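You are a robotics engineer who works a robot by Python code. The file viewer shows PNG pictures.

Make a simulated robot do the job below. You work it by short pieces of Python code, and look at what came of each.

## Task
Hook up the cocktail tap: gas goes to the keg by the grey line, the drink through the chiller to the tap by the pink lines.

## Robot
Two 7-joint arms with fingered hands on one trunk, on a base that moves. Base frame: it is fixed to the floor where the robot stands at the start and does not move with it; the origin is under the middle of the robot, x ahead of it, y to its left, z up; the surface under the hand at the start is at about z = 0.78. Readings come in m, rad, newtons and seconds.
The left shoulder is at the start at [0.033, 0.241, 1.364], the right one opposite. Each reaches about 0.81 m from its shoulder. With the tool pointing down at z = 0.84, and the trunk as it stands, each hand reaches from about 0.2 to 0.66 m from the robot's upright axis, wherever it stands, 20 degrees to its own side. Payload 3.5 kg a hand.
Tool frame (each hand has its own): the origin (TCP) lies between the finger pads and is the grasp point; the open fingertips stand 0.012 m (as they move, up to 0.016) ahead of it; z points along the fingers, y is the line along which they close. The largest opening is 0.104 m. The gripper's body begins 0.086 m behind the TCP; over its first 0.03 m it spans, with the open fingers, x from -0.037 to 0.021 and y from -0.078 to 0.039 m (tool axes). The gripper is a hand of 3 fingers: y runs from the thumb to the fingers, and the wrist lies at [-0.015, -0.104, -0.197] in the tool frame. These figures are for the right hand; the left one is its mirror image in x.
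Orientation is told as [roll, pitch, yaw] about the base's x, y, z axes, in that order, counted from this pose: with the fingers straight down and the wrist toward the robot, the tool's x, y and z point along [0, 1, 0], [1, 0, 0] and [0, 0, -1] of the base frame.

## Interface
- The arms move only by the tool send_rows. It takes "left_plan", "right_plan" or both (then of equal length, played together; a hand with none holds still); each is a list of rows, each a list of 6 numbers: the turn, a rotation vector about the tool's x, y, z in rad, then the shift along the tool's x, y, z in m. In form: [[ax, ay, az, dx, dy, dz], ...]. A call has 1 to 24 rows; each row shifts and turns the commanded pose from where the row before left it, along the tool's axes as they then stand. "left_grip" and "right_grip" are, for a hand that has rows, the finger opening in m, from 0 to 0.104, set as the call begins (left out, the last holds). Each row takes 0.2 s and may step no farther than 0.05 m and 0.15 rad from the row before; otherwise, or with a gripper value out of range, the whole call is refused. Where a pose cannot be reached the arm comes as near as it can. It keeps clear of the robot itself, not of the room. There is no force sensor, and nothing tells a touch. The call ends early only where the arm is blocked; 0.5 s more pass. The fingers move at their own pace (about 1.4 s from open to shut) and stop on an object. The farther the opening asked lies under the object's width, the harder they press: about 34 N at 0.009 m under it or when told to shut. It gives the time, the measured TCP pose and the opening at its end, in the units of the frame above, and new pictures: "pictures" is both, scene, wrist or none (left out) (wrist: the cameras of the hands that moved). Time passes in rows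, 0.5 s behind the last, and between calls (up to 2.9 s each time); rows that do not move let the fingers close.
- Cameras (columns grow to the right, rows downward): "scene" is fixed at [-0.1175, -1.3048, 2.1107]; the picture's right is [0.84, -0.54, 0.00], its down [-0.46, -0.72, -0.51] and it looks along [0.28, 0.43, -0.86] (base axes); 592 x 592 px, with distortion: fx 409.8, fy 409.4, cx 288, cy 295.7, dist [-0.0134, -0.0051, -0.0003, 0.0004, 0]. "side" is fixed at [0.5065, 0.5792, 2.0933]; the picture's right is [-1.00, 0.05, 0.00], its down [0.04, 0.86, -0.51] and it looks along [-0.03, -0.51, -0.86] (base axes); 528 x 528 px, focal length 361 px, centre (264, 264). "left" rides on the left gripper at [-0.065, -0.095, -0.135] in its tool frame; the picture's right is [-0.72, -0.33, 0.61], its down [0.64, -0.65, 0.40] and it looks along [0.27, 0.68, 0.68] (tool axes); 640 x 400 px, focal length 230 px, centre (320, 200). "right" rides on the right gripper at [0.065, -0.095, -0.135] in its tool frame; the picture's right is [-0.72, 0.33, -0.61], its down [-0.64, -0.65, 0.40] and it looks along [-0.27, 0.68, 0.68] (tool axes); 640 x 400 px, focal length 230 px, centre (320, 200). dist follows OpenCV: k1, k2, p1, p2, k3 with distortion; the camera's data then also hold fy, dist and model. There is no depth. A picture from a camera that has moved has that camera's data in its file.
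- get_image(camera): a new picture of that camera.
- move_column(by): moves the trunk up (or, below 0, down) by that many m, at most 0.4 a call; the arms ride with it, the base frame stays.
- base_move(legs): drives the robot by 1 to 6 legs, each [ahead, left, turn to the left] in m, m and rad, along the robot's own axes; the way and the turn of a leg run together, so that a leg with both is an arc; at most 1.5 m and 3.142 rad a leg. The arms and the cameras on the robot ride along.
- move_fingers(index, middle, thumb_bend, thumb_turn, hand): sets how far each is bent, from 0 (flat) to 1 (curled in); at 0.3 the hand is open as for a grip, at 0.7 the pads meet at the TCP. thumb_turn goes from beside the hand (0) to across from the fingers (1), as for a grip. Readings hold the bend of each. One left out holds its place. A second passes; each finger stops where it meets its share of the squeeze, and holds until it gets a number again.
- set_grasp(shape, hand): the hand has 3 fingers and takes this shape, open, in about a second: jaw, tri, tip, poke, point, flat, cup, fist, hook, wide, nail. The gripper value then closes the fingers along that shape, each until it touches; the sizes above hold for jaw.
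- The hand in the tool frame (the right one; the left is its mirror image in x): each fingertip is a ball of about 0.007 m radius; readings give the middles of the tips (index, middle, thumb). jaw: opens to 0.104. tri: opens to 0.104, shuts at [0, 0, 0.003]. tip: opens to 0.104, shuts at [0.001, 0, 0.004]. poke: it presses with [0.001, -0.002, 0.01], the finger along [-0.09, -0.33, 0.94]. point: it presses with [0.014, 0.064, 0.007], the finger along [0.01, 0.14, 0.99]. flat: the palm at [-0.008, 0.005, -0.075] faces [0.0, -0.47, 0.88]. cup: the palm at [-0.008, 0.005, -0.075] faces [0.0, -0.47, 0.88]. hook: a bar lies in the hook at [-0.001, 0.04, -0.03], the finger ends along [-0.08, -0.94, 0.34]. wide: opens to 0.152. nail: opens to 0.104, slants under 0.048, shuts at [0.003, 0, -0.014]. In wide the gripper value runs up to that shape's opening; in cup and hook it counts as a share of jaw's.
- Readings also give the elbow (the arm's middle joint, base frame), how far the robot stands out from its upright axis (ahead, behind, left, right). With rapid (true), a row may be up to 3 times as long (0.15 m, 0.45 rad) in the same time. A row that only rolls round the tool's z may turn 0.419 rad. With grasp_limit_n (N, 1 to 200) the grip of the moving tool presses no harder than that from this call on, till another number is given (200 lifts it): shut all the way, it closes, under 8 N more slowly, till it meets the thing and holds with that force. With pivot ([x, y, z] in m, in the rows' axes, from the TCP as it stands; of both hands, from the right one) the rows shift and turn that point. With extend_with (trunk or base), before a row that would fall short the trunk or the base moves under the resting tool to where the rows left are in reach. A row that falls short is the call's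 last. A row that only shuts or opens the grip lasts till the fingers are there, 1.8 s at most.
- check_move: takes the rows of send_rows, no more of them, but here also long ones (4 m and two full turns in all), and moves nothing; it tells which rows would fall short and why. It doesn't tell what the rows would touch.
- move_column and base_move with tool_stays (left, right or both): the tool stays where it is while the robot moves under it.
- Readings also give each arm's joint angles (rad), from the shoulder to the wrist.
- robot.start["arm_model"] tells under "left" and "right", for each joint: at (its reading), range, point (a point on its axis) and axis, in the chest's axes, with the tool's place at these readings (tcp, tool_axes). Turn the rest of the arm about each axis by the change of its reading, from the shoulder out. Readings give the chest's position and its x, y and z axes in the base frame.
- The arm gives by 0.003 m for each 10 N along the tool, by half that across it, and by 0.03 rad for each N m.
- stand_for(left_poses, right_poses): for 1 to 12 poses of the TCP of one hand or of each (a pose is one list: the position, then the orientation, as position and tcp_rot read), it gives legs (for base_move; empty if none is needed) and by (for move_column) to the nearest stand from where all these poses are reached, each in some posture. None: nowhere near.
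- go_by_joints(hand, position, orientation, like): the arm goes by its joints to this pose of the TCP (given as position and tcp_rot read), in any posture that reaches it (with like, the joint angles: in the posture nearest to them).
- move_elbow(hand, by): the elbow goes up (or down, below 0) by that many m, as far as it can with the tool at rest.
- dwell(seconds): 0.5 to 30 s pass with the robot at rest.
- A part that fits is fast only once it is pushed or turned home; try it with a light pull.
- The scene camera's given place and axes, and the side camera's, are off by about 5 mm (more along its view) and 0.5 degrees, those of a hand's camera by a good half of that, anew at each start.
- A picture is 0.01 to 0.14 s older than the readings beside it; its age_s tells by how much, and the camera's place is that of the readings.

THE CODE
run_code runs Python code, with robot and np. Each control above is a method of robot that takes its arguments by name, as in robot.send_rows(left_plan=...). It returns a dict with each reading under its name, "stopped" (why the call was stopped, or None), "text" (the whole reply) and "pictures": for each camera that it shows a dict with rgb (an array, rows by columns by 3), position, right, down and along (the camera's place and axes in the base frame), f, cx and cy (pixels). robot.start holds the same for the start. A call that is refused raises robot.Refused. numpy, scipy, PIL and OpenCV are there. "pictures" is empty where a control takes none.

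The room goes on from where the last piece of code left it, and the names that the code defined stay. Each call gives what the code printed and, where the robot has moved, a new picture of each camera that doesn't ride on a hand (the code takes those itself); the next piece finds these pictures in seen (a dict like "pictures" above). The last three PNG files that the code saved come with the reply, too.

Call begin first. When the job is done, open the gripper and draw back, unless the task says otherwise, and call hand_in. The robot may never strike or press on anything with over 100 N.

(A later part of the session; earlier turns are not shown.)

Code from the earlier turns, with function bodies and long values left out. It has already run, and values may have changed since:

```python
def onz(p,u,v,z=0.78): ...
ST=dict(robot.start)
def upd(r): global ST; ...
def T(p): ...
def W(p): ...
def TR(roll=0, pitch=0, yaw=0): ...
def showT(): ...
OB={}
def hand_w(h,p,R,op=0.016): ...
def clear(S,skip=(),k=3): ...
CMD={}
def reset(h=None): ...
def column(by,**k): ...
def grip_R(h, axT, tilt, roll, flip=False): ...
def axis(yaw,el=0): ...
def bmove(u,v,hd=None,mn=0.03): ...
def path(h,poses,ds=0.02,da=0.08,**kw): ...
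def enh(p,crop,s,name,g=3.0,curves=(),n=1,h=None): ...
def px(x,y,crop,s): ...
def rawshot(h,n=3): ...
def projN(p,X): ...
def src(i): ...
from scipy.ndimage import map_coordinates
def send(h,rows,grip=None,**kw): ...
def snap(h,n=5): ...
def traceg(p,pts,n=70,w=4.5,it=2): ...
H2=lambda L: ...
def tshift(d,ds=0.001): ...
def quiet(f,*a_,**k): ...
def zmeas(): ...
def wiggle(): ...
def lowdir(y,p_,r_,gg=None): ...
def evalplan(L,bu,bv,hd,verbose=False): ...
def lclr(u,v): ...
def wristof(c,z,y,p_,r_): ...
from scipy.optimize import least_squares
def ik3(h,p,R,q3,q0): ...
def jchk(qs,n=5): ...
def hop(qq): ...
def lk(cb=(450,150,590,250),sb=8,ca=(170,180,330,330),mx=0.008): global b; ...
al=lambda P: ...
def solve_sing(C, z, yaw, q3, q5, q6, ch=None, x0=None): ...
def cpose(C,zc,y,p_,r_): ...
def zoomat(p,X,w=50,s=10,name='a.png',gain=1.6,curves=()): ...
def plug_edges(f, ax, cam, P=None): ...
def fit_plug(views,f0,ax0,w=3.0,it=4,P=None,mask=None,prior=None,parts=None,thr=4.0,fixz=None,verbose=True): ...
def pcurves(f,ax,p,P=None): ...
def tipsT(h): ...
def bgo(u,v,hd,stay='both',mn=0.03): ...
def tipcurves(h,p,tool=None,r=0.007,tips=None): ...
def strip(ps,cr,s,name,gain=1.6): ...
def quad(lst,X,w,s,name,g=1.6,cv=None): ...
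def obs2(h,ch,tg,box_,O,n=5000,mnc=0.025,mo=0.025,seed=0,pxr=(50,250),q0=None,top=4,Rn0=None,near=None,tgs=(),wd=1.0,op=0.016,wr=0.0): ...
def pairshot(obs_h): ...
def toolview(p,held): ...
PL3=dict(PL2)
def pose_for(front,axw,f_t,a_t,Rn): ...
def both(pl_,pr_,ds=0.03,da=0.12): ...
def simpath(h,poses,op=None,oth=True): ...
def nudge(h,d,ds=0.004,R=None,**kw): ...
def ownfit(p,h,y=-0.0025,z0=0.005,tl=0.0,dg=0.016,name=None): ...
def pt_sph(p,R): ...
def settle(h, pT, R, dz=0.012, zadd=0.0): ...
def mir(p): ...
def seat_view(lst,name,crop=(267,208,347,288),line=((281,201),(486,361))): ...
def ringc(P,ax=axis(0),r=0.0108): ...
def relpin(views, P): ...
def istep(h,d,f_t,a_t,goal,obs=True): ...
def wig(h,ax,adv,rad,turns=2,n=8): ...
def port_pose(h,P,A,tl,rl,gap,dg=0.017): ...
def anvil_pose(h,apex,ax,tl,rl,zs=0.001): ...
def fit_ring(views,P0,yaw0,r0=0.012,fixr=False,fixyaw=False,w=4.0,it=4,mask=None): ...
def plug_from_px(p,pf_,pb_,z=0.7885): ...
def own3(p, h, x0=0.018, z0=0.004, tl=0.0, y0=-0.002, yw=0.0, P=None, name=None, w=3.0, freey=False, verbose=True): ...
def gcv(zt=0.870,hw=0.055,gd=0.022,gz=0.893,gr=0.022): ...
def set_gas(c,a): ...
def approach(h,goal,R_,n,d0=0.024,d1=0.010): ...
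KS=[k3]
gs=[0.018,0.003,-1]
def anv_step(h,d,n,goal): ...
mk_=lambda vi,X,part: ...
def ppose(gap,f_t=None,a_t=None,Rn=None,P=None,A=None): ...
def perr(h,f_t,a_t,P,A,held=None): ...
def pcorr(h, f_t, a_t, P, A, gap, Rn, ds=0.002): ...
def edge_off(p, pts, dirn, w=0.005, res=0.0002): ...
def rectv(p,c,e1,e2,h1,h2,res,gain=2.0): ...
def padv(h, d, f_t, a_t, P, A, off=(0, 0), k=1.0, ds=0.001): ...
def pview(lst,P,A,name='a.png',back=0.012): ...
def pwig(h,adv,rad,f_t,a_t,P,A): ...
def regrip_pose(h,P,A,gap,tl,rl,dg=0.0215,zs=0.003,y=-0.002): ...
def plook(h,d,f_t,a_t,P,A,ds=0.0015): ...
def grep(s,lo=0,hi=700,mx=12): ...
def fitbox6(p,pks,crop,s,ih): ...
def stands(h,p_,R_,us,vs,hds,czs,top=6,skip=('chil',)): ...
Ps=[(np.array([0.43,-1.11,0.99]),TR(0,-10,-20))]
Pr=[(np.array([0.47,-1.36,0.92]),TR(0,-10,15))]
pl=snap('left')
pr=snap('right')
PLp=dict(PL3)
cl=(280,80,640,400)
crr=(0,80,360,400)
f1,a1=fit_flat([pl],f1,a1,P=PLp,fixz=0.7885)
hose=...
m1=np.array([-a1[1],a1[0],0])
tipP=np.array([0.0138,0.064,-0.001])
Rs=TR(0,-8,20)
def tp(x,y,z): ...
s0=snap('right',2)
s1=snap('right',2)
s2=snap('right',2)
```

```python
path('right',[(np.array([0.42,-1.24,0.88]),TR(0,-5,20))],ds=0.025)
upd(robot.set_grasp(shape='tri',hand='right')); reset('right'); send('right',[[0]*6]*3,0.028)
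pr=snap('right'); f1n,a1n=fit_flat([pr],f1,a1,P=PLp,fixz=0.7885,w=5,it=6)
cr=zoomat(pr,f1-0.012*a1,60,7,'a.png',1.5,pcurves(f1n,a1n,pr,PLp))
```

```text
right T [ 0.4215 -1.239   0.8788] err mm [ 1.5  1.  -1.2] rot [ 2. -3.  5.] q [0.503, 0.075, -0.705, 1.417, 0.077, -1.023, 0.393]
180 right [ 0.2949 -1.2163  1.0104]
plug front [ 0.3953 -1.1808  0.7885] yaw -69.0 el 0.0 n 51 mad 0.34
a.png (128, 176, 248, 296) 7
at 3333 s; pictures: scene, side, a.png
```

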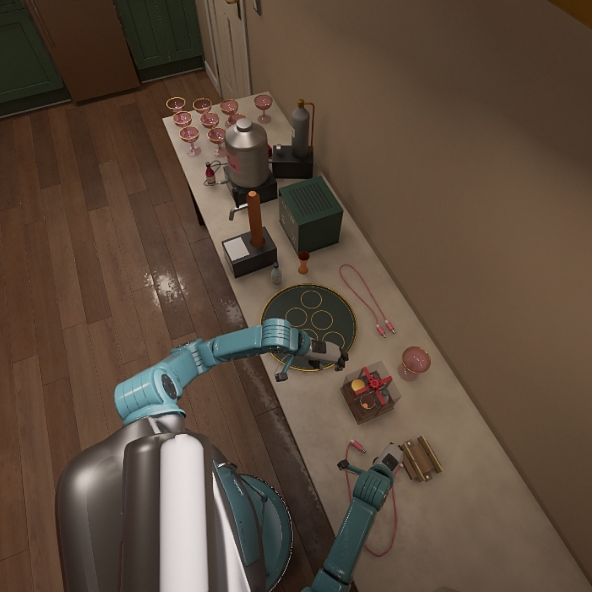

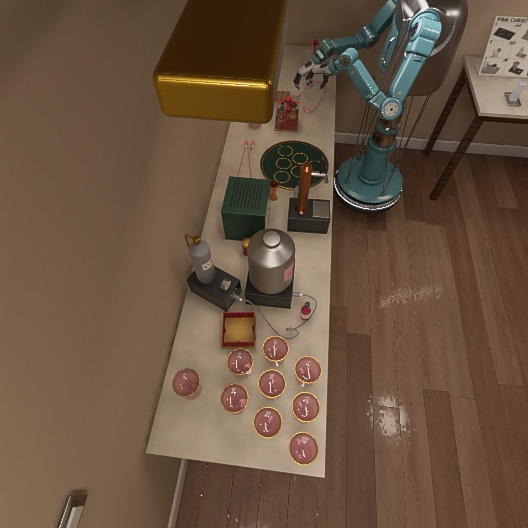

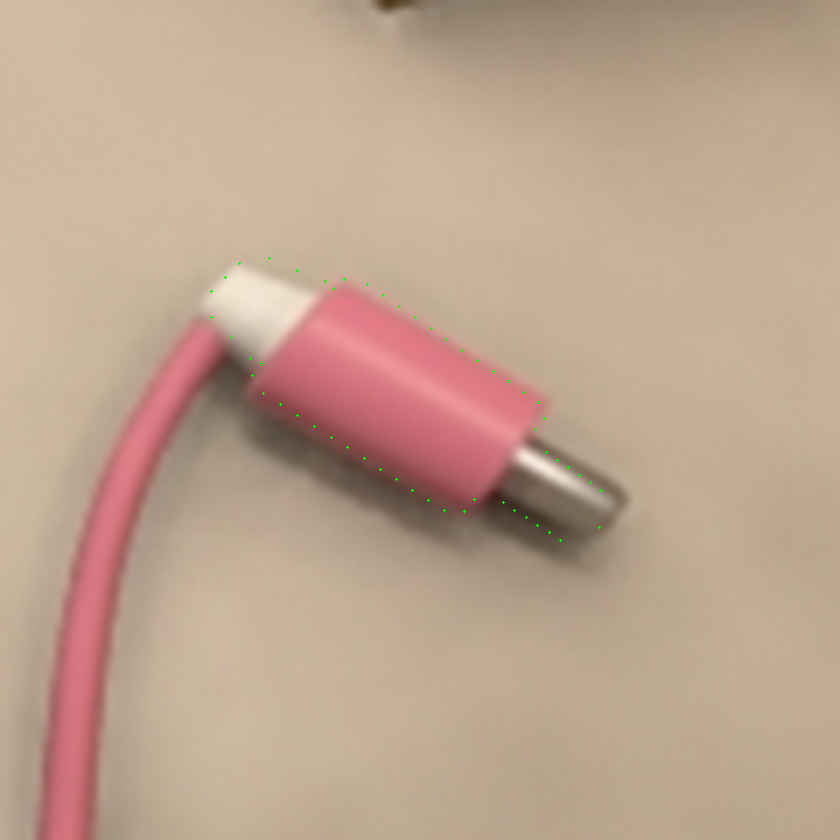

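```python
f1n,a1n=plug_from_px(pr,px(512,455,cr,7),px(298,342,cr,7)); f1,a1=fit_flat([pr],f1n,a1n,P=PLp,fixz=0.7885,w=2,it=4)
m1=np.array([-a1[1],a1[0],0])
hose=[T(onz(pr,*px(x,y,cr,7),0.783)) for x,y in [(205,335),(150,420),(110,520),(85,620),(72,730),(66,830)]]
print([(round((h_-f1)@a1,3),round((h_-f1)@m1,3)) for h_ in hose])
Rk=grip_R('right',a1,0,0); pk=f1-0.018*a1-T(Rk@[0,-0.0015,0]); pk[2]=0.7928
print(simpath('right',[(pk+[0,0,0.024],Rk),(pk,Rk)]))
zoomat(pr,f1-0.012*a1,60,7,'a.png',1.5,pcurves(f1,a1,pr,PLp))
```

```text
plug front [ 0.3963 -1.1805  0.7885] yaw -63.8 el 0.0 n 54 mad 0.19
[(np.float64(-0.039), np.float64(-0.003)), (np.float64(-0.037), np.float64(-0.015)), (np.float64(-0.033), np.float64(-0.027)), (np.float64(-0.028), np.float64(-0.038)), (np.float64(-0.021), np.float64(-0.048)), (np.float64(-0.015), np.float64(-0.057))]
sim right ikerr 0.0000 [(0.0182, 'h:gift'), (0.0254, 'h:table'), (0.0434, 'h:rib'), (0.0484, 'h:apron')] other 0.172 q [ 0.55 -0.12 -0.8   1.06  0.04 -0.89  0.39]
sim right ikerr 0.0000 [(0.0014, 'h:table'), (0.0182, 'h:gift'), (0.0244, 'h:apron'), (0.0926, 'a:gift')] other 0.177 q [ 0.56 -0.15 -0.8   0.94  0.02 -0.79  0.4 ]
(np.float64(1.5433660997900078e-05), 0.0014, 0.1717978313351785)
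a.png (128, 174, 248, 294) 7
at 3333 s; pictures: a.png
```

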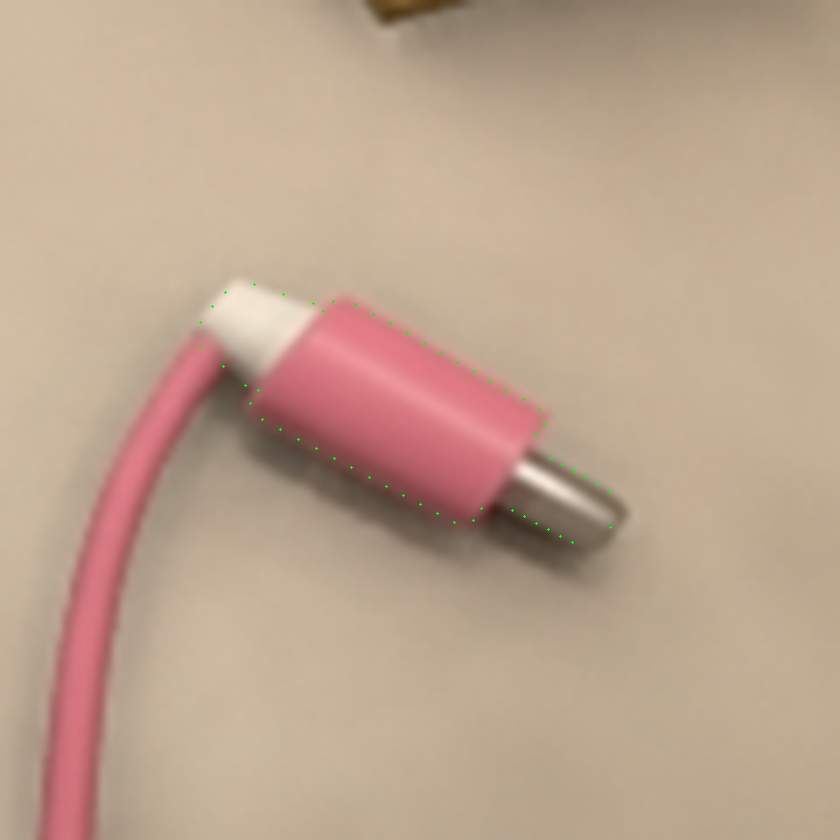

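```python
def own3(p,h,x0=0.018,z0=0.004,tl=0.0,y0=-0.002,yw=0.0,P=None,name=None,w=3.0,freey=False,verbose=True):
    P=P or PL3; sg=1 if h=='left' else -1; tv=toolview(p,p['tc']); im=255*(p['rgb'].astype(float)/255)**0.7
    def mk(x):
        a=np.array([sg*np.cos(x[2]),np.sin(yw),np.sin(x[2])]); a/=np.linalg.norm(a); return np.array([0,x[3],x[1]])+a*x[0],a
    x=np.array([x0,z0,np.radians(tl),y0])
    for k in range(5):
        ww=w if k<3 else 1.5; f,a=mk(x); E=plug_edges(f,a,tv,P); X=np.array([W(e[0]) for e in E]); D=np.array([W(e[1]) for e in E])
        q,_=projN(tv,X); q2,_=projN(tv,X+D*0.0005); N=q2-q; N/=np.linalg.norm(N,axis=1)[:,None]; s=np.arange(-ww-0.5,ww+0.51,0.1); obs=[]
        for j,e in enumerate(E):
            up=e[1][1]>0
            if not((e[2] in('boot','end','rear')) or (e[2]=='bar' and ((up and sg*e[0][0]<0.014) or sg*e[0][0]<-0.006))): continue
            Q=q[j]+s[:,None]*N[j]; pr_=np.stack([map_coordinates(im[...,c_],[Q[:,1],Q[:,0]],order=1) for c_ in range(3)],1)
            gr=np.linalg.norm(pr_[10:]-pr_[:-10],axis=1); ss=s[5:-5]; i=(gr*np.exp(-0.5*(ss/(ww*0.9))**2)).argmax()
            if gr[i]<3 or i in(0,len(ss)-1): continue
            m=np.abs(ss-ss[i])<0.7; gg=np.clip(gr[m]-0.6*gr[i],0,None); obs.append((j,q[j]+(gg@ss[m])/gg.sum()*N[j],N[j],min(1,gr[i]/12)))
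        def res(y):
            E=plug_edges(*mk(y),tv,P); q,_=projN(tv,np.array([W(E[o[0]][0]) for o in obs]))
            return np.array([((q[i]-o[1])@o[2])*o[3] for i,o in enumerate(obs)]+[(y[3]-y0)*(1 if freey else 1e4)])
        s_=least_squares(res,x,loss='cauchy',f_scale=0.35,x_scale=[1e-3,1e-3,0.03,1e-3]); x=s_.x
    f,a=mk(x); gs[:]=[x[0],x[1],np.degrees(x[2])]
    if verbose: print(h,'dg %.4f z %.4f tilt %.1f y %.4f'%(x[0],x[1],np.degrees(x[2]),x[3]),'n',len(obs),'mad %.2f'%np.median(np.abs(s_.fun[:-1])))
    if name: enh(tv,(280,180,380,280) if h=='left' else (260,180,360,280),8,name,g=1.7,curves=pcurves(f,a,tv,P))
    return f,a
def anv_step(h,d,n,goal):
    nudge(h,-d*n,ds=0.0015); k=rawshot(h,3); t=T(k['tc'][0]); off=t-goal; own3(k,h,*gs)
    print('  along n %.1f'%(off@n*1000),'side',((off-(off@n)*n)*1000).round(1),'lag %.1f'%((t-T(CMD[h][0]))@n*1000),ST[h+'_opening'],ST[h+'_fingertips']); KS.append(k); return k
CRO={'left':(290,190,380,280),'right':(260,190,350,280)}
nudge('right',[-0.03,-0.06,0.10],ds=0.03)
bgo(-0.10,-1.07,0,stay='right')
r_=simpath('right',[(pk+[0,0,0.06],Rk),(pk,Rk)]); print(r_)
path('right',[(pk+[0,0,0.06],Rk)],ds=0.02)
settle('right',pk,Rk,dz=0.014)
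k1=rawshot('right',3); zoomat(k1,f1-0.015*a1,50,8,'a.png',1.5,pcurves(f1,a1,k1,PLp))
```

```text
right T [ 0.3904 -1.2966  0.979 ] err mm [-0.8  2.4 -0.1] rot [-5. -5. -3.] q [0.534, 0.304, -0.681, 1.883, 0.26, -1.36, 0.442]
[(0.2369, 'table'), 'right', array([ 0.38,  0.67, -0.42,  1.96,  0.61, -1.2 ,  0.25]), np.float64(0.0), (0.2533, 'cover')]
base [-0.099  -1.0701] 0.2 None
sim right ikerr 0.0000 [(0.0182, 'h:gift'), (0.0614, 'h:table'), (0.0724, 'h:rib'), (0.1145, 'a:gift')] other 0.298 q [ 0.44  0.31 -0.69  1.55  0.33 -1.03  0.24]
sim right ikerr 0.0000 [(0.0014, 'h:table'), (0.0182, 'h:gift'), (0.0244, 'h:apron'), (0.0926, 'a:gift')] other 0.304 q [ 0.42  0.26 -0.72  1.33  0.31 -0.83  0.2 ]
(np.float64(1.1167358272445728e-05), 0.0014, 0.2976686133961913)
right T [ 0.3896 -1.1635  0.8533] err mm [-0.1  0.2  0.5] rot [2. 3. 2.] q [0.435, 0.311, -0.696, 1.562, 0.335, -1.035, 0.239]
right T [ 0.3891 -1.1643  0.8076] err mm [-0.6 -0.6  0.8] rot [2. 3. 2.] q [0.417, 0.278, -0.712, 1.4, 0.318, -0.88, 0.208]
 e [-0.5 -0.3  0.1] [2. 3. 2.]
right T [ 0.3923 -1.1624  0.7933] err mm [2.  1.  0.6] rot [ 0. -3.  3.] q [0.417, 0.26, -0.719, 1.34, 0.304, -0.829, 0.201]
 at [1.9 0.4 0.6] z 0.7934040897534045
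a.png (256, 202, 356, 302) 8
at 3343 s; pictures: scene, side, a.png
```

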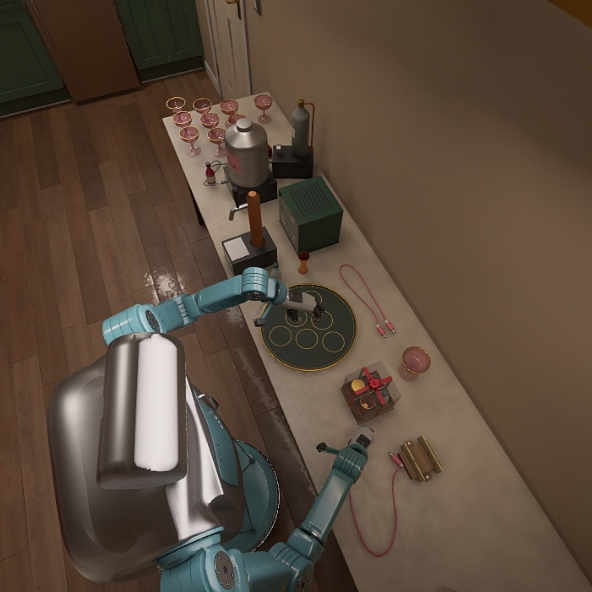

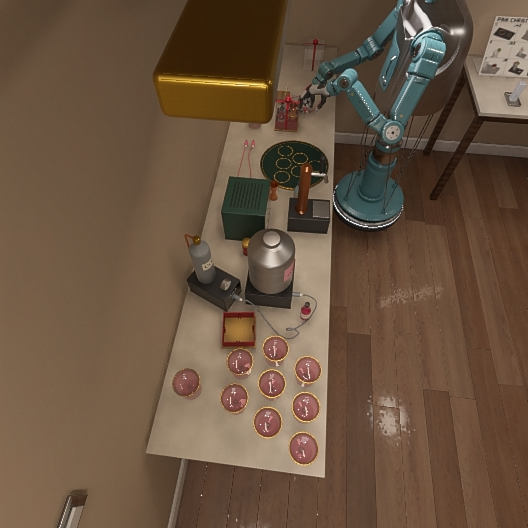

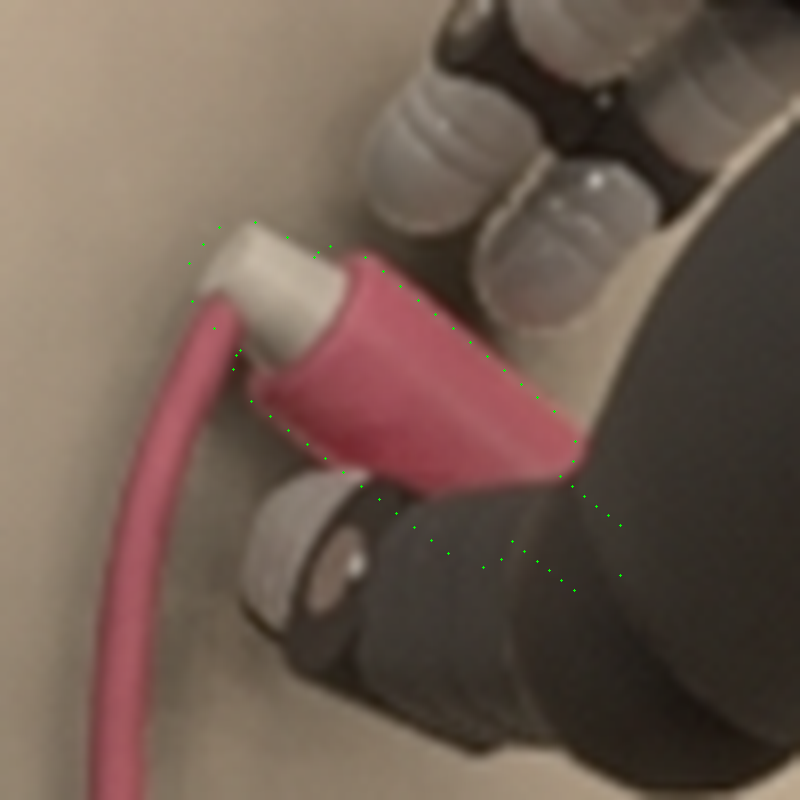

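```python
nudge('right',0.0015*a1-0.0018*m1+[0,0,-0.0012],ds=0.001)
r=send('right',[[0]*6]*12,0.0,grasp_limit_n=3); print(r['right_opening'],r['right_fingertips'],T(r['right_position']))
nudge('right',[0,0,0.01],ds=0.004)
apex=np.array([0.4265,-1.080,0.917]); pAn,RAn,nA=anvil_pose('right',apex,axis(-90),14,45,zs=0.0028)
Ps=[(np.array([0.365,-1.15,0.87]),grip_R('right',axis(-75),5,15)),(np.array([0.37,-1.10,0.95]),RAn),(pAn+0.035*nA,RAn)]
r_=simpath('right',Ps+[(pAn,RAn)]); print(r_)
path('right',Ps,ds=0.02)
k3=rawshot('right',3); own3(k3,'right',0.018,0.004,0,name='b.png'); KS=[k3]; print(ST['right_opening'],ST['right_fingertips'])
gcv_=[[W([0.4265,v_,0.917]) for v_ in np.linspace(-1.1065,-0.9835,50)],[W([0.4265,-0.9835,z_]) for z_ in np.linspace(0.786,0.917,40)],[W([0.4265,-1.1065,z_]) for z_ in np.linspace(0.786,0.917,40)]]
enh(k3,(120,120,400,400),3.2,'a.png',g=1.6,curves=gcv_)
```

```text
right T [ 0.3895 -1.1652  0.7913] err mm [ 0.2  0.4 -0.2] rot [ 0. -3.  3.] q [0.412, 0.267, -0.717, 1.346, 0.305, -0.826, 0.199]
0.0118 [[0.0088, 0.0132, 0.0054], [-0.0095, 0.0117, 0.0041], [0.0003, -0.0173, 0.0026]] [ 0.3895 -1.1652  0.7914]
right T [ 0.3881 -1.1648  0.8026] err mm [-1.2  0.7  1.1] rot [-0. -3.  3.] q [0.408, 0.276, -0.712, 1.388, 0.304, -0.859, 0.206]
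sim right ikerr 0.0000 [(0.0239, 'h:gift'), (0.0432, 'h:table'), (0.0662, 'h:apron'), (0.1216, 'a:gift')] other 0.275 q [ 0.13  0.19 -0.61  1.78 -0.27 -0.93  0.49]
sim right ikerr 0.0000 [(0.0303, 'h:gift'), (0.0938, 'h:table'), (0.1168, 'h:apron'), (0.1597, 'a:gift')] other 0.200 q [ 0.05 -0.08 -0.79  1.62 -1.42 -1.01  1.2 ]
sim right ikerr 0.0000 [(0.0312, 'h:gift'), (0.148, 'h:table'), (0.161, 'a:gift'), (0.171, 'h:apron')] other 0.171 q [ 0.13 -0.15 -0.78  1.49 -1.43 -1.    1.22]
sim right ikerr 0.0000 [(0.003, 'h:gift'), (0.1241, 'h:table'), (0.1286, 'a:gift'), (0.1471, 'h:apron')] other 0.170 q [ 0.22 -0.16 -0.76  1.31 -1.45 -0.98  1.35]
(np.float64(4.2809660342081806e-05), 0.003, 0.17012345728664582)
right T [ 0.3945 -1.0769  0.9543] err mm [-0.9  2.4  2.7] rot [ 2. -6.  5.] q [0.267, -0.037, -0.974, 1.503, -1.255, -1.192, 1.265]
right dg 0.0168 z 0.0043 tilt 0.6 y -0.0020 n 27 mad 0.17
0.0109 [[0.0092, 0.0128, 0.003], [-0.0095, 0.0117, 0.0041], [0.0001, -0.0166, 0.0038]]
at 3351 s; pictures: scene, side, b.png, a.png
```

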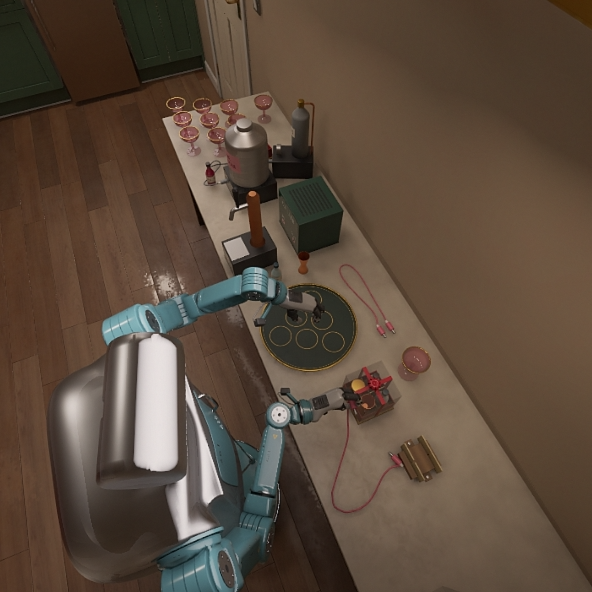

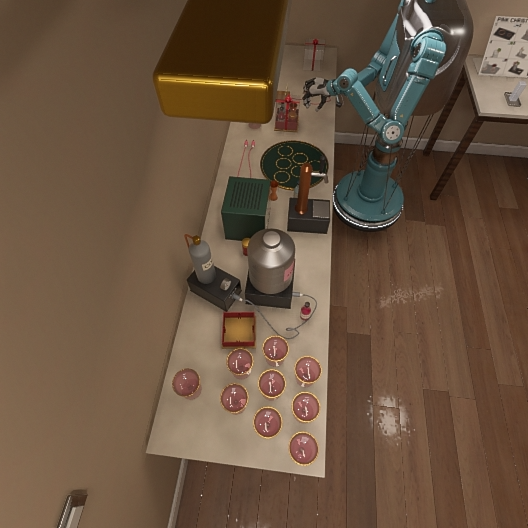

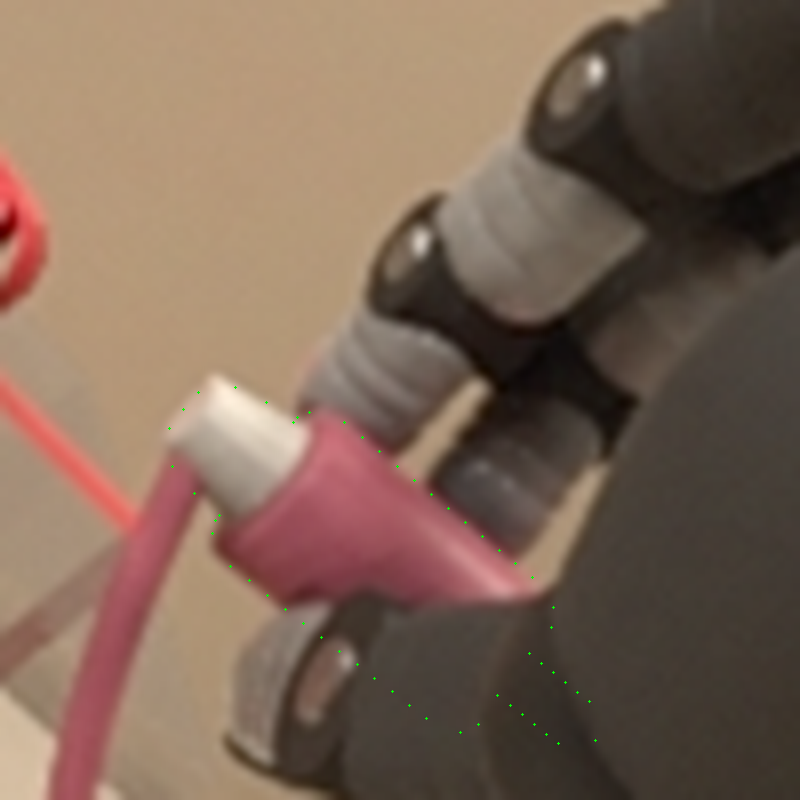

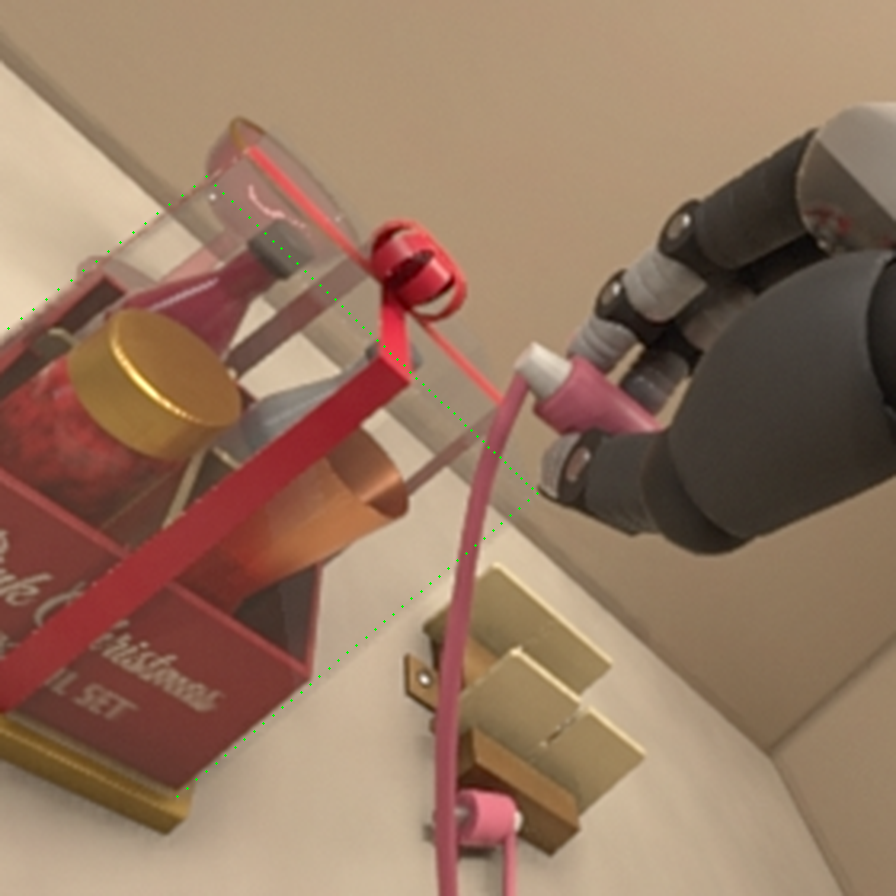

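```python
approach('right',pAn,RAn,nA,d0=0.028,d1=0.014)
for d in (0.004,0.004,0.003,0.002): 
    anv_step('right',d,nA,pAn)
    if gs[1]<0.003: break
strip([KS[0]]+KS[-3:],CRO['right'],5,'a.png',gain=1.7)
```

```text
right T [ 0.4065 -1.0784  0.942 ] err mm [-0.9  0.9  2.4] rot [ 2. -4.  5.] q [0.332, -0.023, -1.014, 1.417, -1.218, -1.206, 1.34]
right T [ 0.4119 -1.0786  0.934 ] err mm [ 0.9  1.3 -0.9] rot [ 0. -1.  1.] q [0.34, -0.03, -1.007, 1.382, -1.216, -1.197, 1.356]
 off mm [-9.3 -0.5  7.5] along n 11.9
right T [ 0.4134 -1.0789  0.932 ] err mm [-0.4  1.1 -0.1] rot [ 1. -4.  2.] q [0.346, -0.035, -1.007, 1.365, -1.22, -1.192, 1.367]
right dg 0.0166 z 0.0043 tilt 0.8 y -0.0020 n 27 mad 0.22
  along n 9.2 side [-0.8 -1.2 -0.8] lag 0.9 0.0109 [[0.0092, 0.0128, 0.003], [-0.0095, 0.0117, 0.0041], [0.0001, -0.0166, 0.0038]]
right T [ 0.416  -1.0789  0.93  ] err mm [-0.7  1.   0.7] rot [ 2. -4.  4.] q [0.391, -0.014, -1.066, 1.347, -1.169, -1.232, 1.398]
right dg 0.0172 z 0.0035 tilt 5.1 y -0.0020 n 27 mad 0.13
  along n 5.7 side [-1.  -1.4 -1. ] lag 1.5 0.011 [[0.0089, 0.0129, 0.0036], [-0.0095, 0.0117, 0.0041], [0.0001, -0.0166, 0.0038]]
right T [ 0.4191 -1.0794  0.928 ] err mm [0.4 0.5 0.8] rot [ 1. -4.  2.] q [0.394, -0.017, -1.065, 1.333, -1.169, -1.225, 1.407]
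right dg 0.0170 z 0.0024 tilt 14.3 y -0.0020 n 27 mad 0.14
  along n 0.9 side [-0.5 -0.5 -0.5] lag -0.4 0.0109 [[0.0089, 0.0129, 0.0036], [-0.0095, 0.0117, 0.0041], [0.0013, -0.0168, 0.0045]]
at 3356 s; pictures: scene, side, a.png
```

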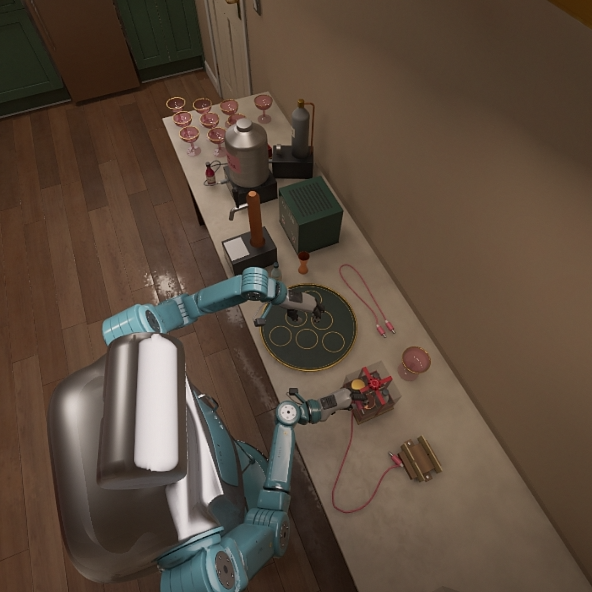

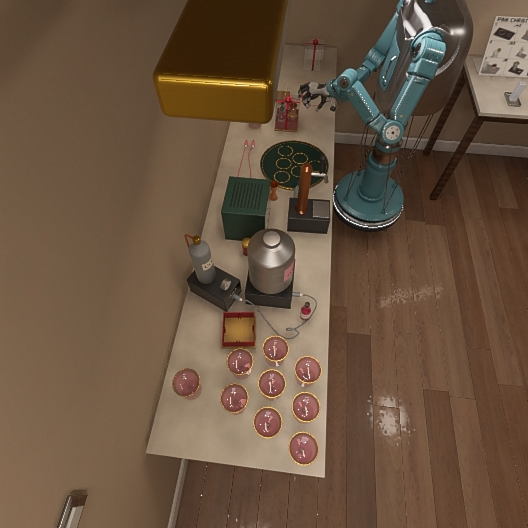

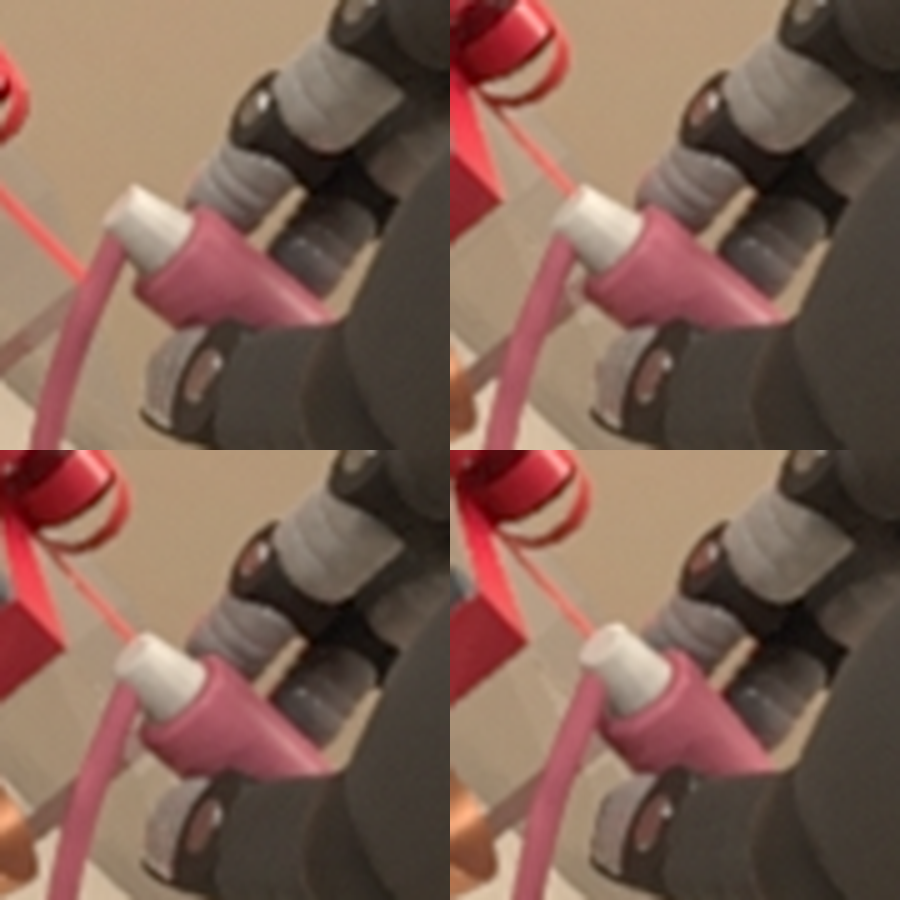

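```python
for i in range(3):
    anv_step('right',0.0015,nA,pAn)
    if gs[1]<0.0012: break
strip([KS[0]]+KS[-3:],CRO['right'],5,'a.png',gain=1.7)
```

```text
right T [ 0.42   -1.0803  0.9266] err mm [ 0.2 -0.3  0.5] rot [ 1. -4.  2.] q [0.396, -0.017, -1.065, 1.328, -1.171, -1.225, 1.412]
right dg 0.0170 z 0.0024 tilt 13.8 y -0.0020 n 27 mad 0.17
  along n 1.2 side [-0.8 -1.1 -0.8] lag 1.5 0.0109 [[0.0089, 0.0129, 0.0036], [-0.0095, 0.0117, 0.0041], [0.0013, -0.0168, 0.0045]]
right T [ 0.4201 -1.0785  0.9262] err mm [-0.8  1.4  1.2] rot [ 2. -4.  4.] q [0.398, -0.021, -1.065, 1.318, -1.173, -1.222, 1.417]
right dg 0.0169 z 0.0021 tilt 14.7 y -0.0020 n 27 mad 0.14
  along n -1.5 side [-0.6 -0.3 -0.6] lag 0.3 0.0109 [[0.0089, 0.0129, 0.0036], [-0.0095, 0.0117, 0.0041], [0.0013, -0.0168, 0.0045]]
right T [ 0.4212 -1.0796  0.9267] err mm [-0.7  0.4  2.7] rot [ 2. -4.  4.] q [0.4, -0.021, -1.063, 1.314, -1.173, -1.22, 1.419]
right dg 0.0171 z 0.0015 tilt 13.7 y -0.0020 n 27 mad 0.20
  along n -2.0 side [-1.3 -0.5 -1.3] lag 1.2 0.011 [[0.0089, 0.0129, 0.0036], [-0.0095, 0.0117, 0.0041], [0.0005, -0.0157, 0.0036]]
at 3358 s; pictures: scene, side, a.png
```

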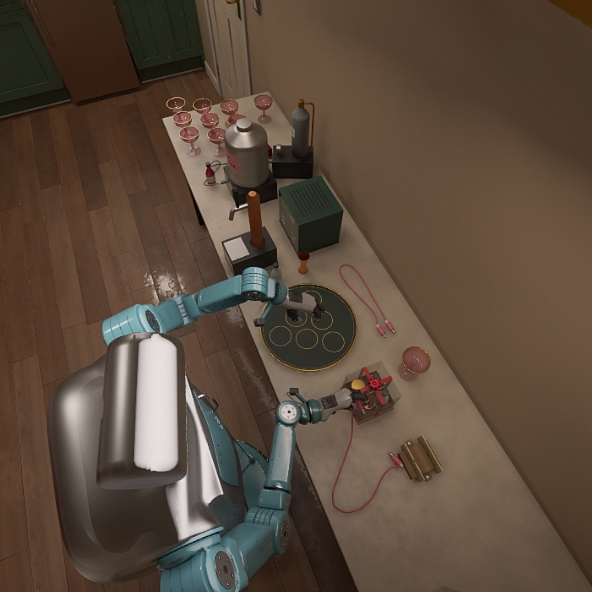

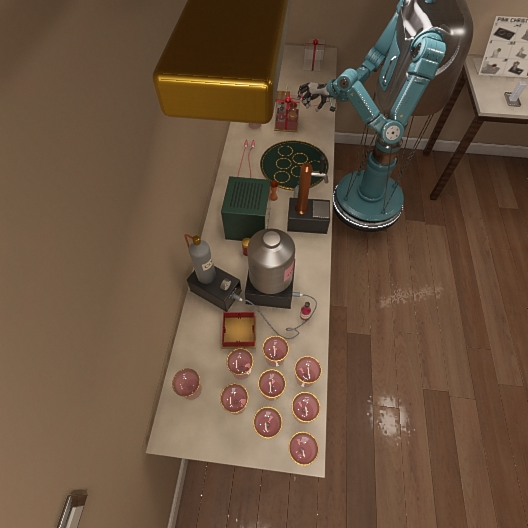

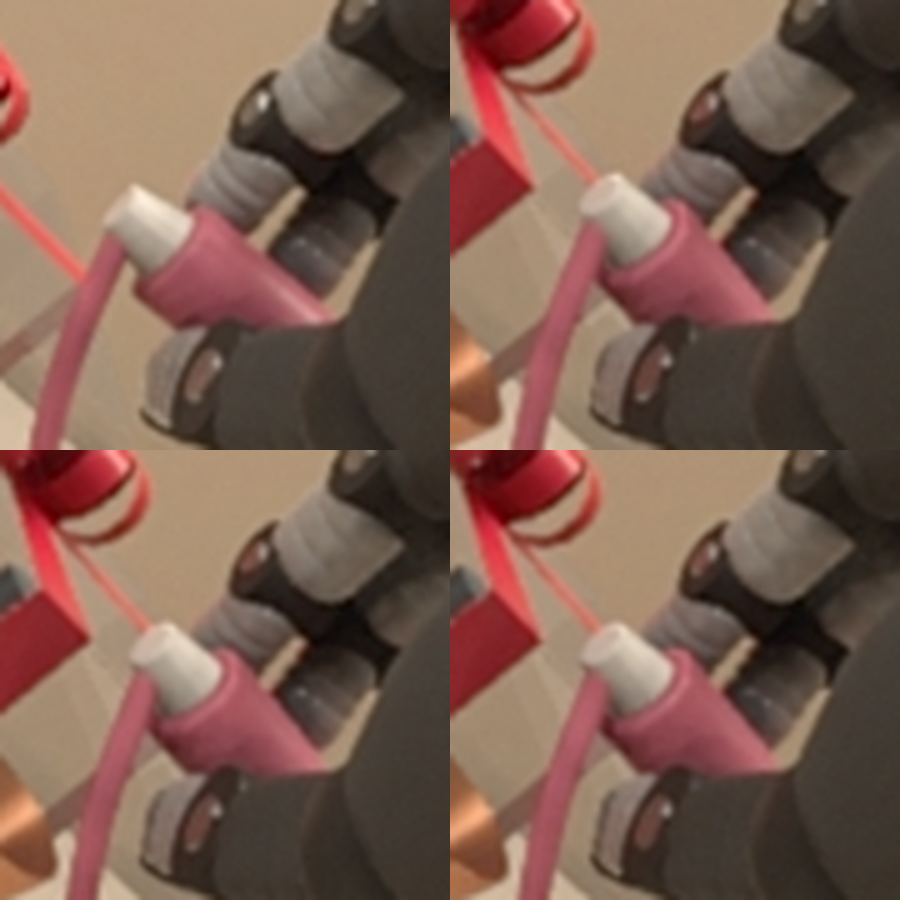

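```python
anv_step('right',-0.012,nA,pAn)
send('right',[[0]*6]*3,0.0,grasp_limit_n=6)
path('right',[(pAn+0.035*nA,RAn)],ds=0.008)
k4=rawshot('right',3); own3(k4,'right',*gs); print(ST['right_opening'],ST['right_fingertips'])
upd(robot.dwell(seconds=10)); k5=rawshot('right',3); own3(k5,'right',*gs)
strip([KS[-2],KS[-1],k4,k5],CRO['right'],5,'b.png',gain=1.7)
enh(k5,(120,120,400,400),3.2,'a.png',g=1.6,curves=gcv_)
```

```text
right T [ 0.4128 -1.0798  0.9342] err mm [-0.7  0.2  1.7] rot [ 1. -4.  2.] q [0.38, -0.012, -1.065, 1.375, -1.171, -1.239, 1.379]
right dg 0.0173 z 0.0012 tilt 13.7 y -0.0020 n 27 mad 0.20
  along n 11.5 side [-0.7 -0.8 -0.7] lag 2.8 0.0124 [[0.0089, 0.0129, 0.0036], [-0.0095, 0.0117, 0.0041], [-0.0001, -0.0162, 0.0026]]
right T [ 0.3946 -1.0787  0.9518] err mm [-0.8  0.6  0.2] rot [-1.  4. -1.] q [0.354, 0.016, -1.087, 1.499, -1.155, -1.297, 1.304]
right dg 0.0169 z 0.0005 tilt 17.2 y -0.0020 n 27 mad 0.19
0.0128 [[0.0093, 0.0128, 0.0035], [-0.0095, 0.0123, 0.0033], [-0.0001, -0.0162, 0.0026]]
right dg 0.0171 z 0.0011 tilt 16.0 y -0.0020 n 27 mad 0.14
at 3372 s; pictures: scene, side, b.png, a.png
```

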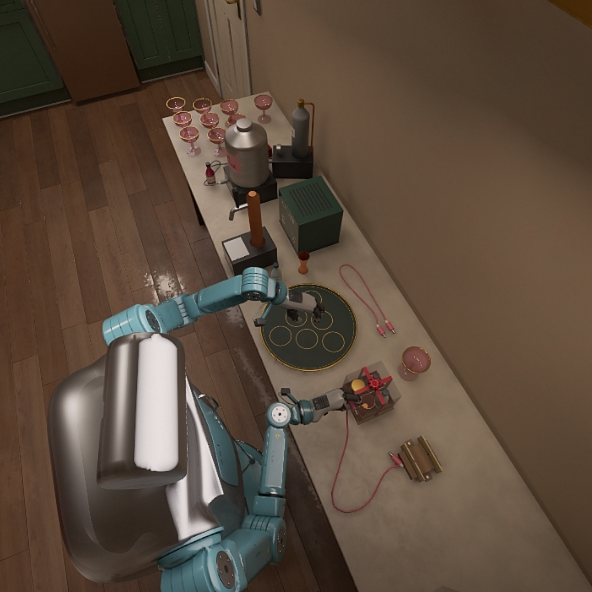

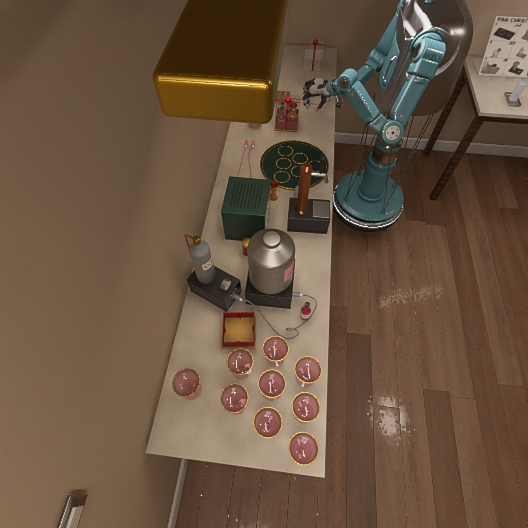

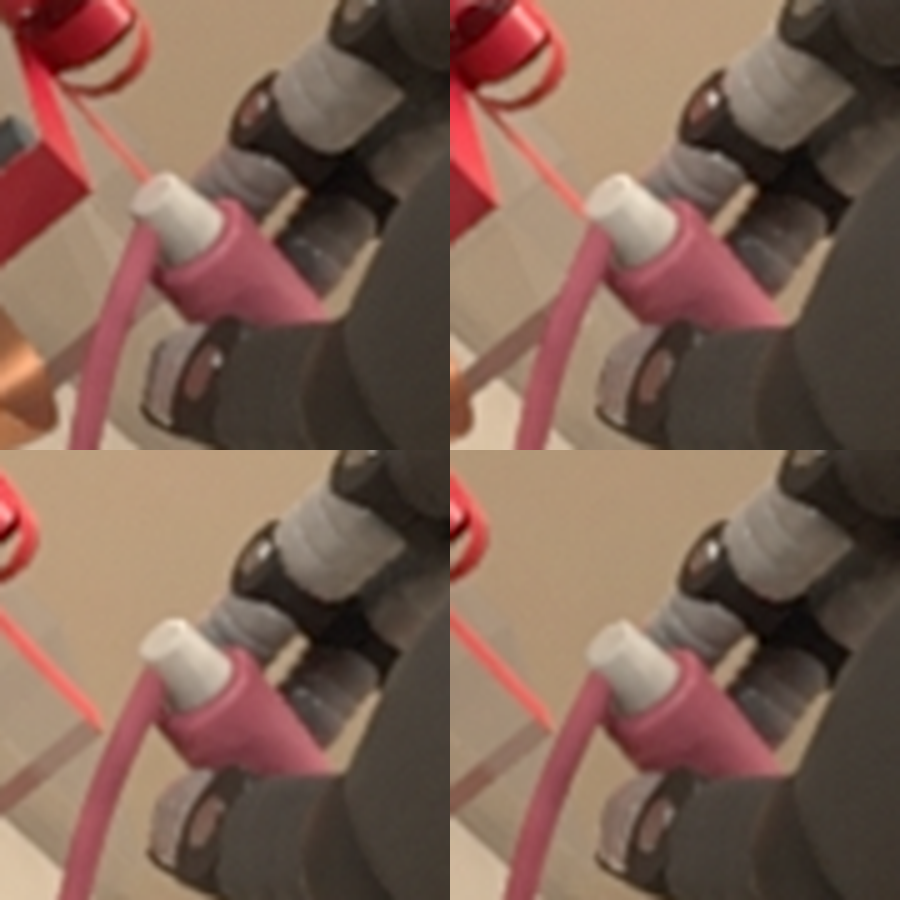

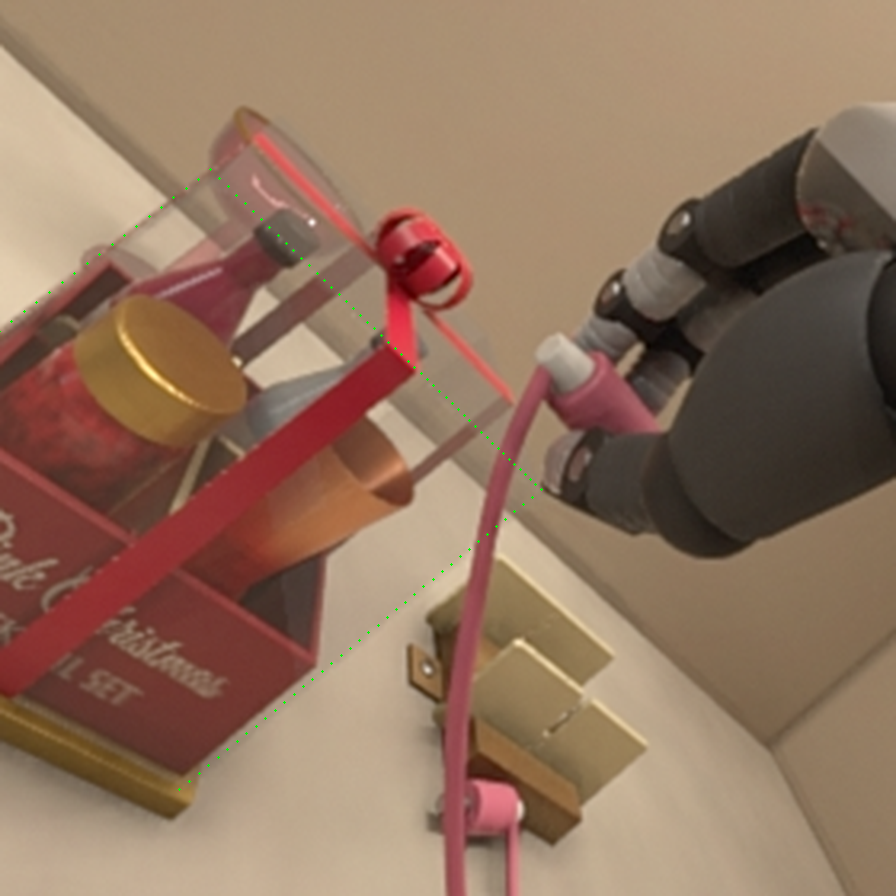

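```python
Pk=np.array([0.3736,-0.0736,0.830])
for rl_ in (0,15):
    p_,R_=regrip_pose('right',Pk,axis(0),0.003,16,rl_,dg=0.0175); print('roll',rl_,clear(hand_w('right',W(p_),R_,0.011),k=3))
    stands('right',p_,R_,(-0.10,-0.17),(0.0,0.1,0.2),(0,20),(1.26,1.34),top=5,skip=('keg','kegn'))
```

```text
roll 0 [(0.0027, 'kegb'), (0.0114, 'keg'), (0.0403, 'table')]
   ([(0.0786, 'kegb'), (0.0848, 'spout')], (-0.1, 0.0, 0, 1.34), 0.49, [0.48, 0.35, -0.8, 1.34, 1.02, -0.91, -1.23])
   ([(0.0786, 'kegb'), (0.0942, 'spout')], (-0.1, 0.1, 0, 1.26), 0.427, [0.46, 0.65, -0.63, 1.7, 1.19, -1.08, -1.2])
   ([(0.0786, 'kegb'), (0.1096, 'spout')], (-0.1, 0.1, 0, 1.34), 0.487, [0.43, 0.53, -0.68, 1.36, 1.23, -0.95, -1.46])
   ([(0.0786, 'kegb'), (0.1229, 'spout')], (-0.1, 0.2, 0, 1.26), 0.446, [0.38, 0.8, -0.47, 1.6, 1.42, -1.12, -1.47])
   ([(0.0786, 'kegb'), (0.1343, 'spout')], (-0.1, 0.2, 0, 1.34), 0.504, [0.39, 0.64, -0.52, 1.25, 1.42, -1.05, -1.73])
roll 15 [(0.0027, 'kegb'), (0.0124, 'keg'), (0.0387, 'table')]
   ([(0.0747, 'kegb'), (0.0781, 'spout')], (-0.1, 0.1, 0, 1.26), 0.452, [0.35, 0.61, -0.44, 1.57, 1.5, -1.07, -1.51])
   ([(0.0747, 'kegb'), (0.0869, 'spout')], (-0.1, 0.1, 0, 1.34), 0.515, [0.36, 0.45, -0.45, 1.18, 1.54, -1.05, -1.83])
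   ([(0.0747, 'kegb'), (0.0956, 'tower')], (-0.1, 0.2, 0, 1.26), 0.48, [0.32, 0.7, -0.26, 1.4, 1.66, -1.24, -1.75])
   ([(0.0747, 'kegb'), (0.0957, 'tower')], (-0.1, 0.2, 0, 1.34), 0.54, [0.4, 0.54, -0.32, 0.97, 1.64, -1.23, -2.05])
   ([(0.0747, 'kegb'), (0.0894, 'spout')], (-0.1, 0.2, 0, 1.34), 0.54, [0.94, 0.81, -1.71, 0.97, -0.25, 0.81, 0.69])
at 3372 s; pictures: none, as the robot has not moved
```

```python
Rc=grip_R('right',axis(-90),16,65)
path('right',[(np.array([0.37,-1.16,1.0]),RAn)],ds=0.02)
column(0.125); showT()
Ps=[(np.array([0.37,-1.22,1.22]),grip_R('right',axis(-90),16,55)),(np.array([0.385,-1.23,1.33]),Rc)]
r_=simpath('right',Ps+[(np.array([0.40,-1.23,1.5]),Rc),(np.array([0.50,-1.22,1.72]),Rc)]); print(r_)
if r_[0]<0.003:
    path('right',Ps,ds=0.02)
    k6=rawshot('right',3); own3(k6,'right',*gs); pl=rawshot('left',2)
    strip([k6,pl],(0,0,640,400),1.4,'a.png')
```

```text
right T [ 0.37   -1.1584  1.0014] err mm [0.  1.6 1.4] rot [-0.  3. -0.] q [0.269, 0.276, -1.018, 1.941, -1.047, -1.332, 1.122]
chest [-0.0904 -1.0709  1.4401] None
left T [ 0.3627 -0.8275  1.1757] rpy [ -0.1 -10.1 -20. ] open 0.0292 q [0.319, 0.702, -0.244, 2.14, 0.693, -1.312, 0.241] elb [ 0.0204 -0.6387  1.2231]
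right T [ 0.369  -1.1598  1.1255] rpy [-14.4 -45.3   0.2] open 0.0139 q [-0.049, -0.019, -0.632, 1.895, -1.229, -0.904, 0.925] elb [-0.0666 -1.2886  1.1356]
base (array([-0.099 , -1.0701]), 0.0040000000000000036) chest [-0.0904 -1.0709  1.4401] t 3375.3
sim right ikerr 0.0000 [(0.2331, 'h:gift'), (0.3134, 'a:gift'), (0.3284, 'h:rib'), (0.3516, 'h:table')] other 0.217 q [-0.05  0.1  -0.56  2.17 -1.15 -0.9   0.8 ]
sim right ikerr 0.0000 [(0.3315, 'h:gift'), (0.3679, 'a:table'), (0.3779, 'a:gift'), (0.4013, 'a:apron')] other 0.226 q [ 0.13  0.08 -0.54  2.3  -1.05 -0.94  0.64]
sim right ikerr 0.0000 [(0.3561, 'a:table'), (0.3842, 'a:gift'), (0.3879, 'a:apron'), (0.3936, 'a:cover')] other 0.229 q [ 0.69 -0.1  -0.44  2.34 -0.69 -1.35  0.14]
sim right ikerr 0.0000 [(0.3068, 'h:wall'), (0.3854, 'a:gift'), (0.41, 'a:table'), (0.4264, 'a:cover')] other 0.287 q [ 1.49 -0.2  -0.2   1.53 -0.5  -1.31  0.11]
(np.float64(2.2196442591128808e-05), 0.2331, 0.21685057291742937)
right T [ 0.3873 -1.2309  1.3288] err mm [ 2.3 -0.9 -1.2] rot [1. 7. 1.] q [0.244, 0.248, -0.658, 2.29, -1.026, -1.115, 0.77]
right dg 0.0171 z 0.0009 tilt 17.9 y -0.0020 n 26 mad 0.26
at 3380 s; pictures: scene, side, a.png
```

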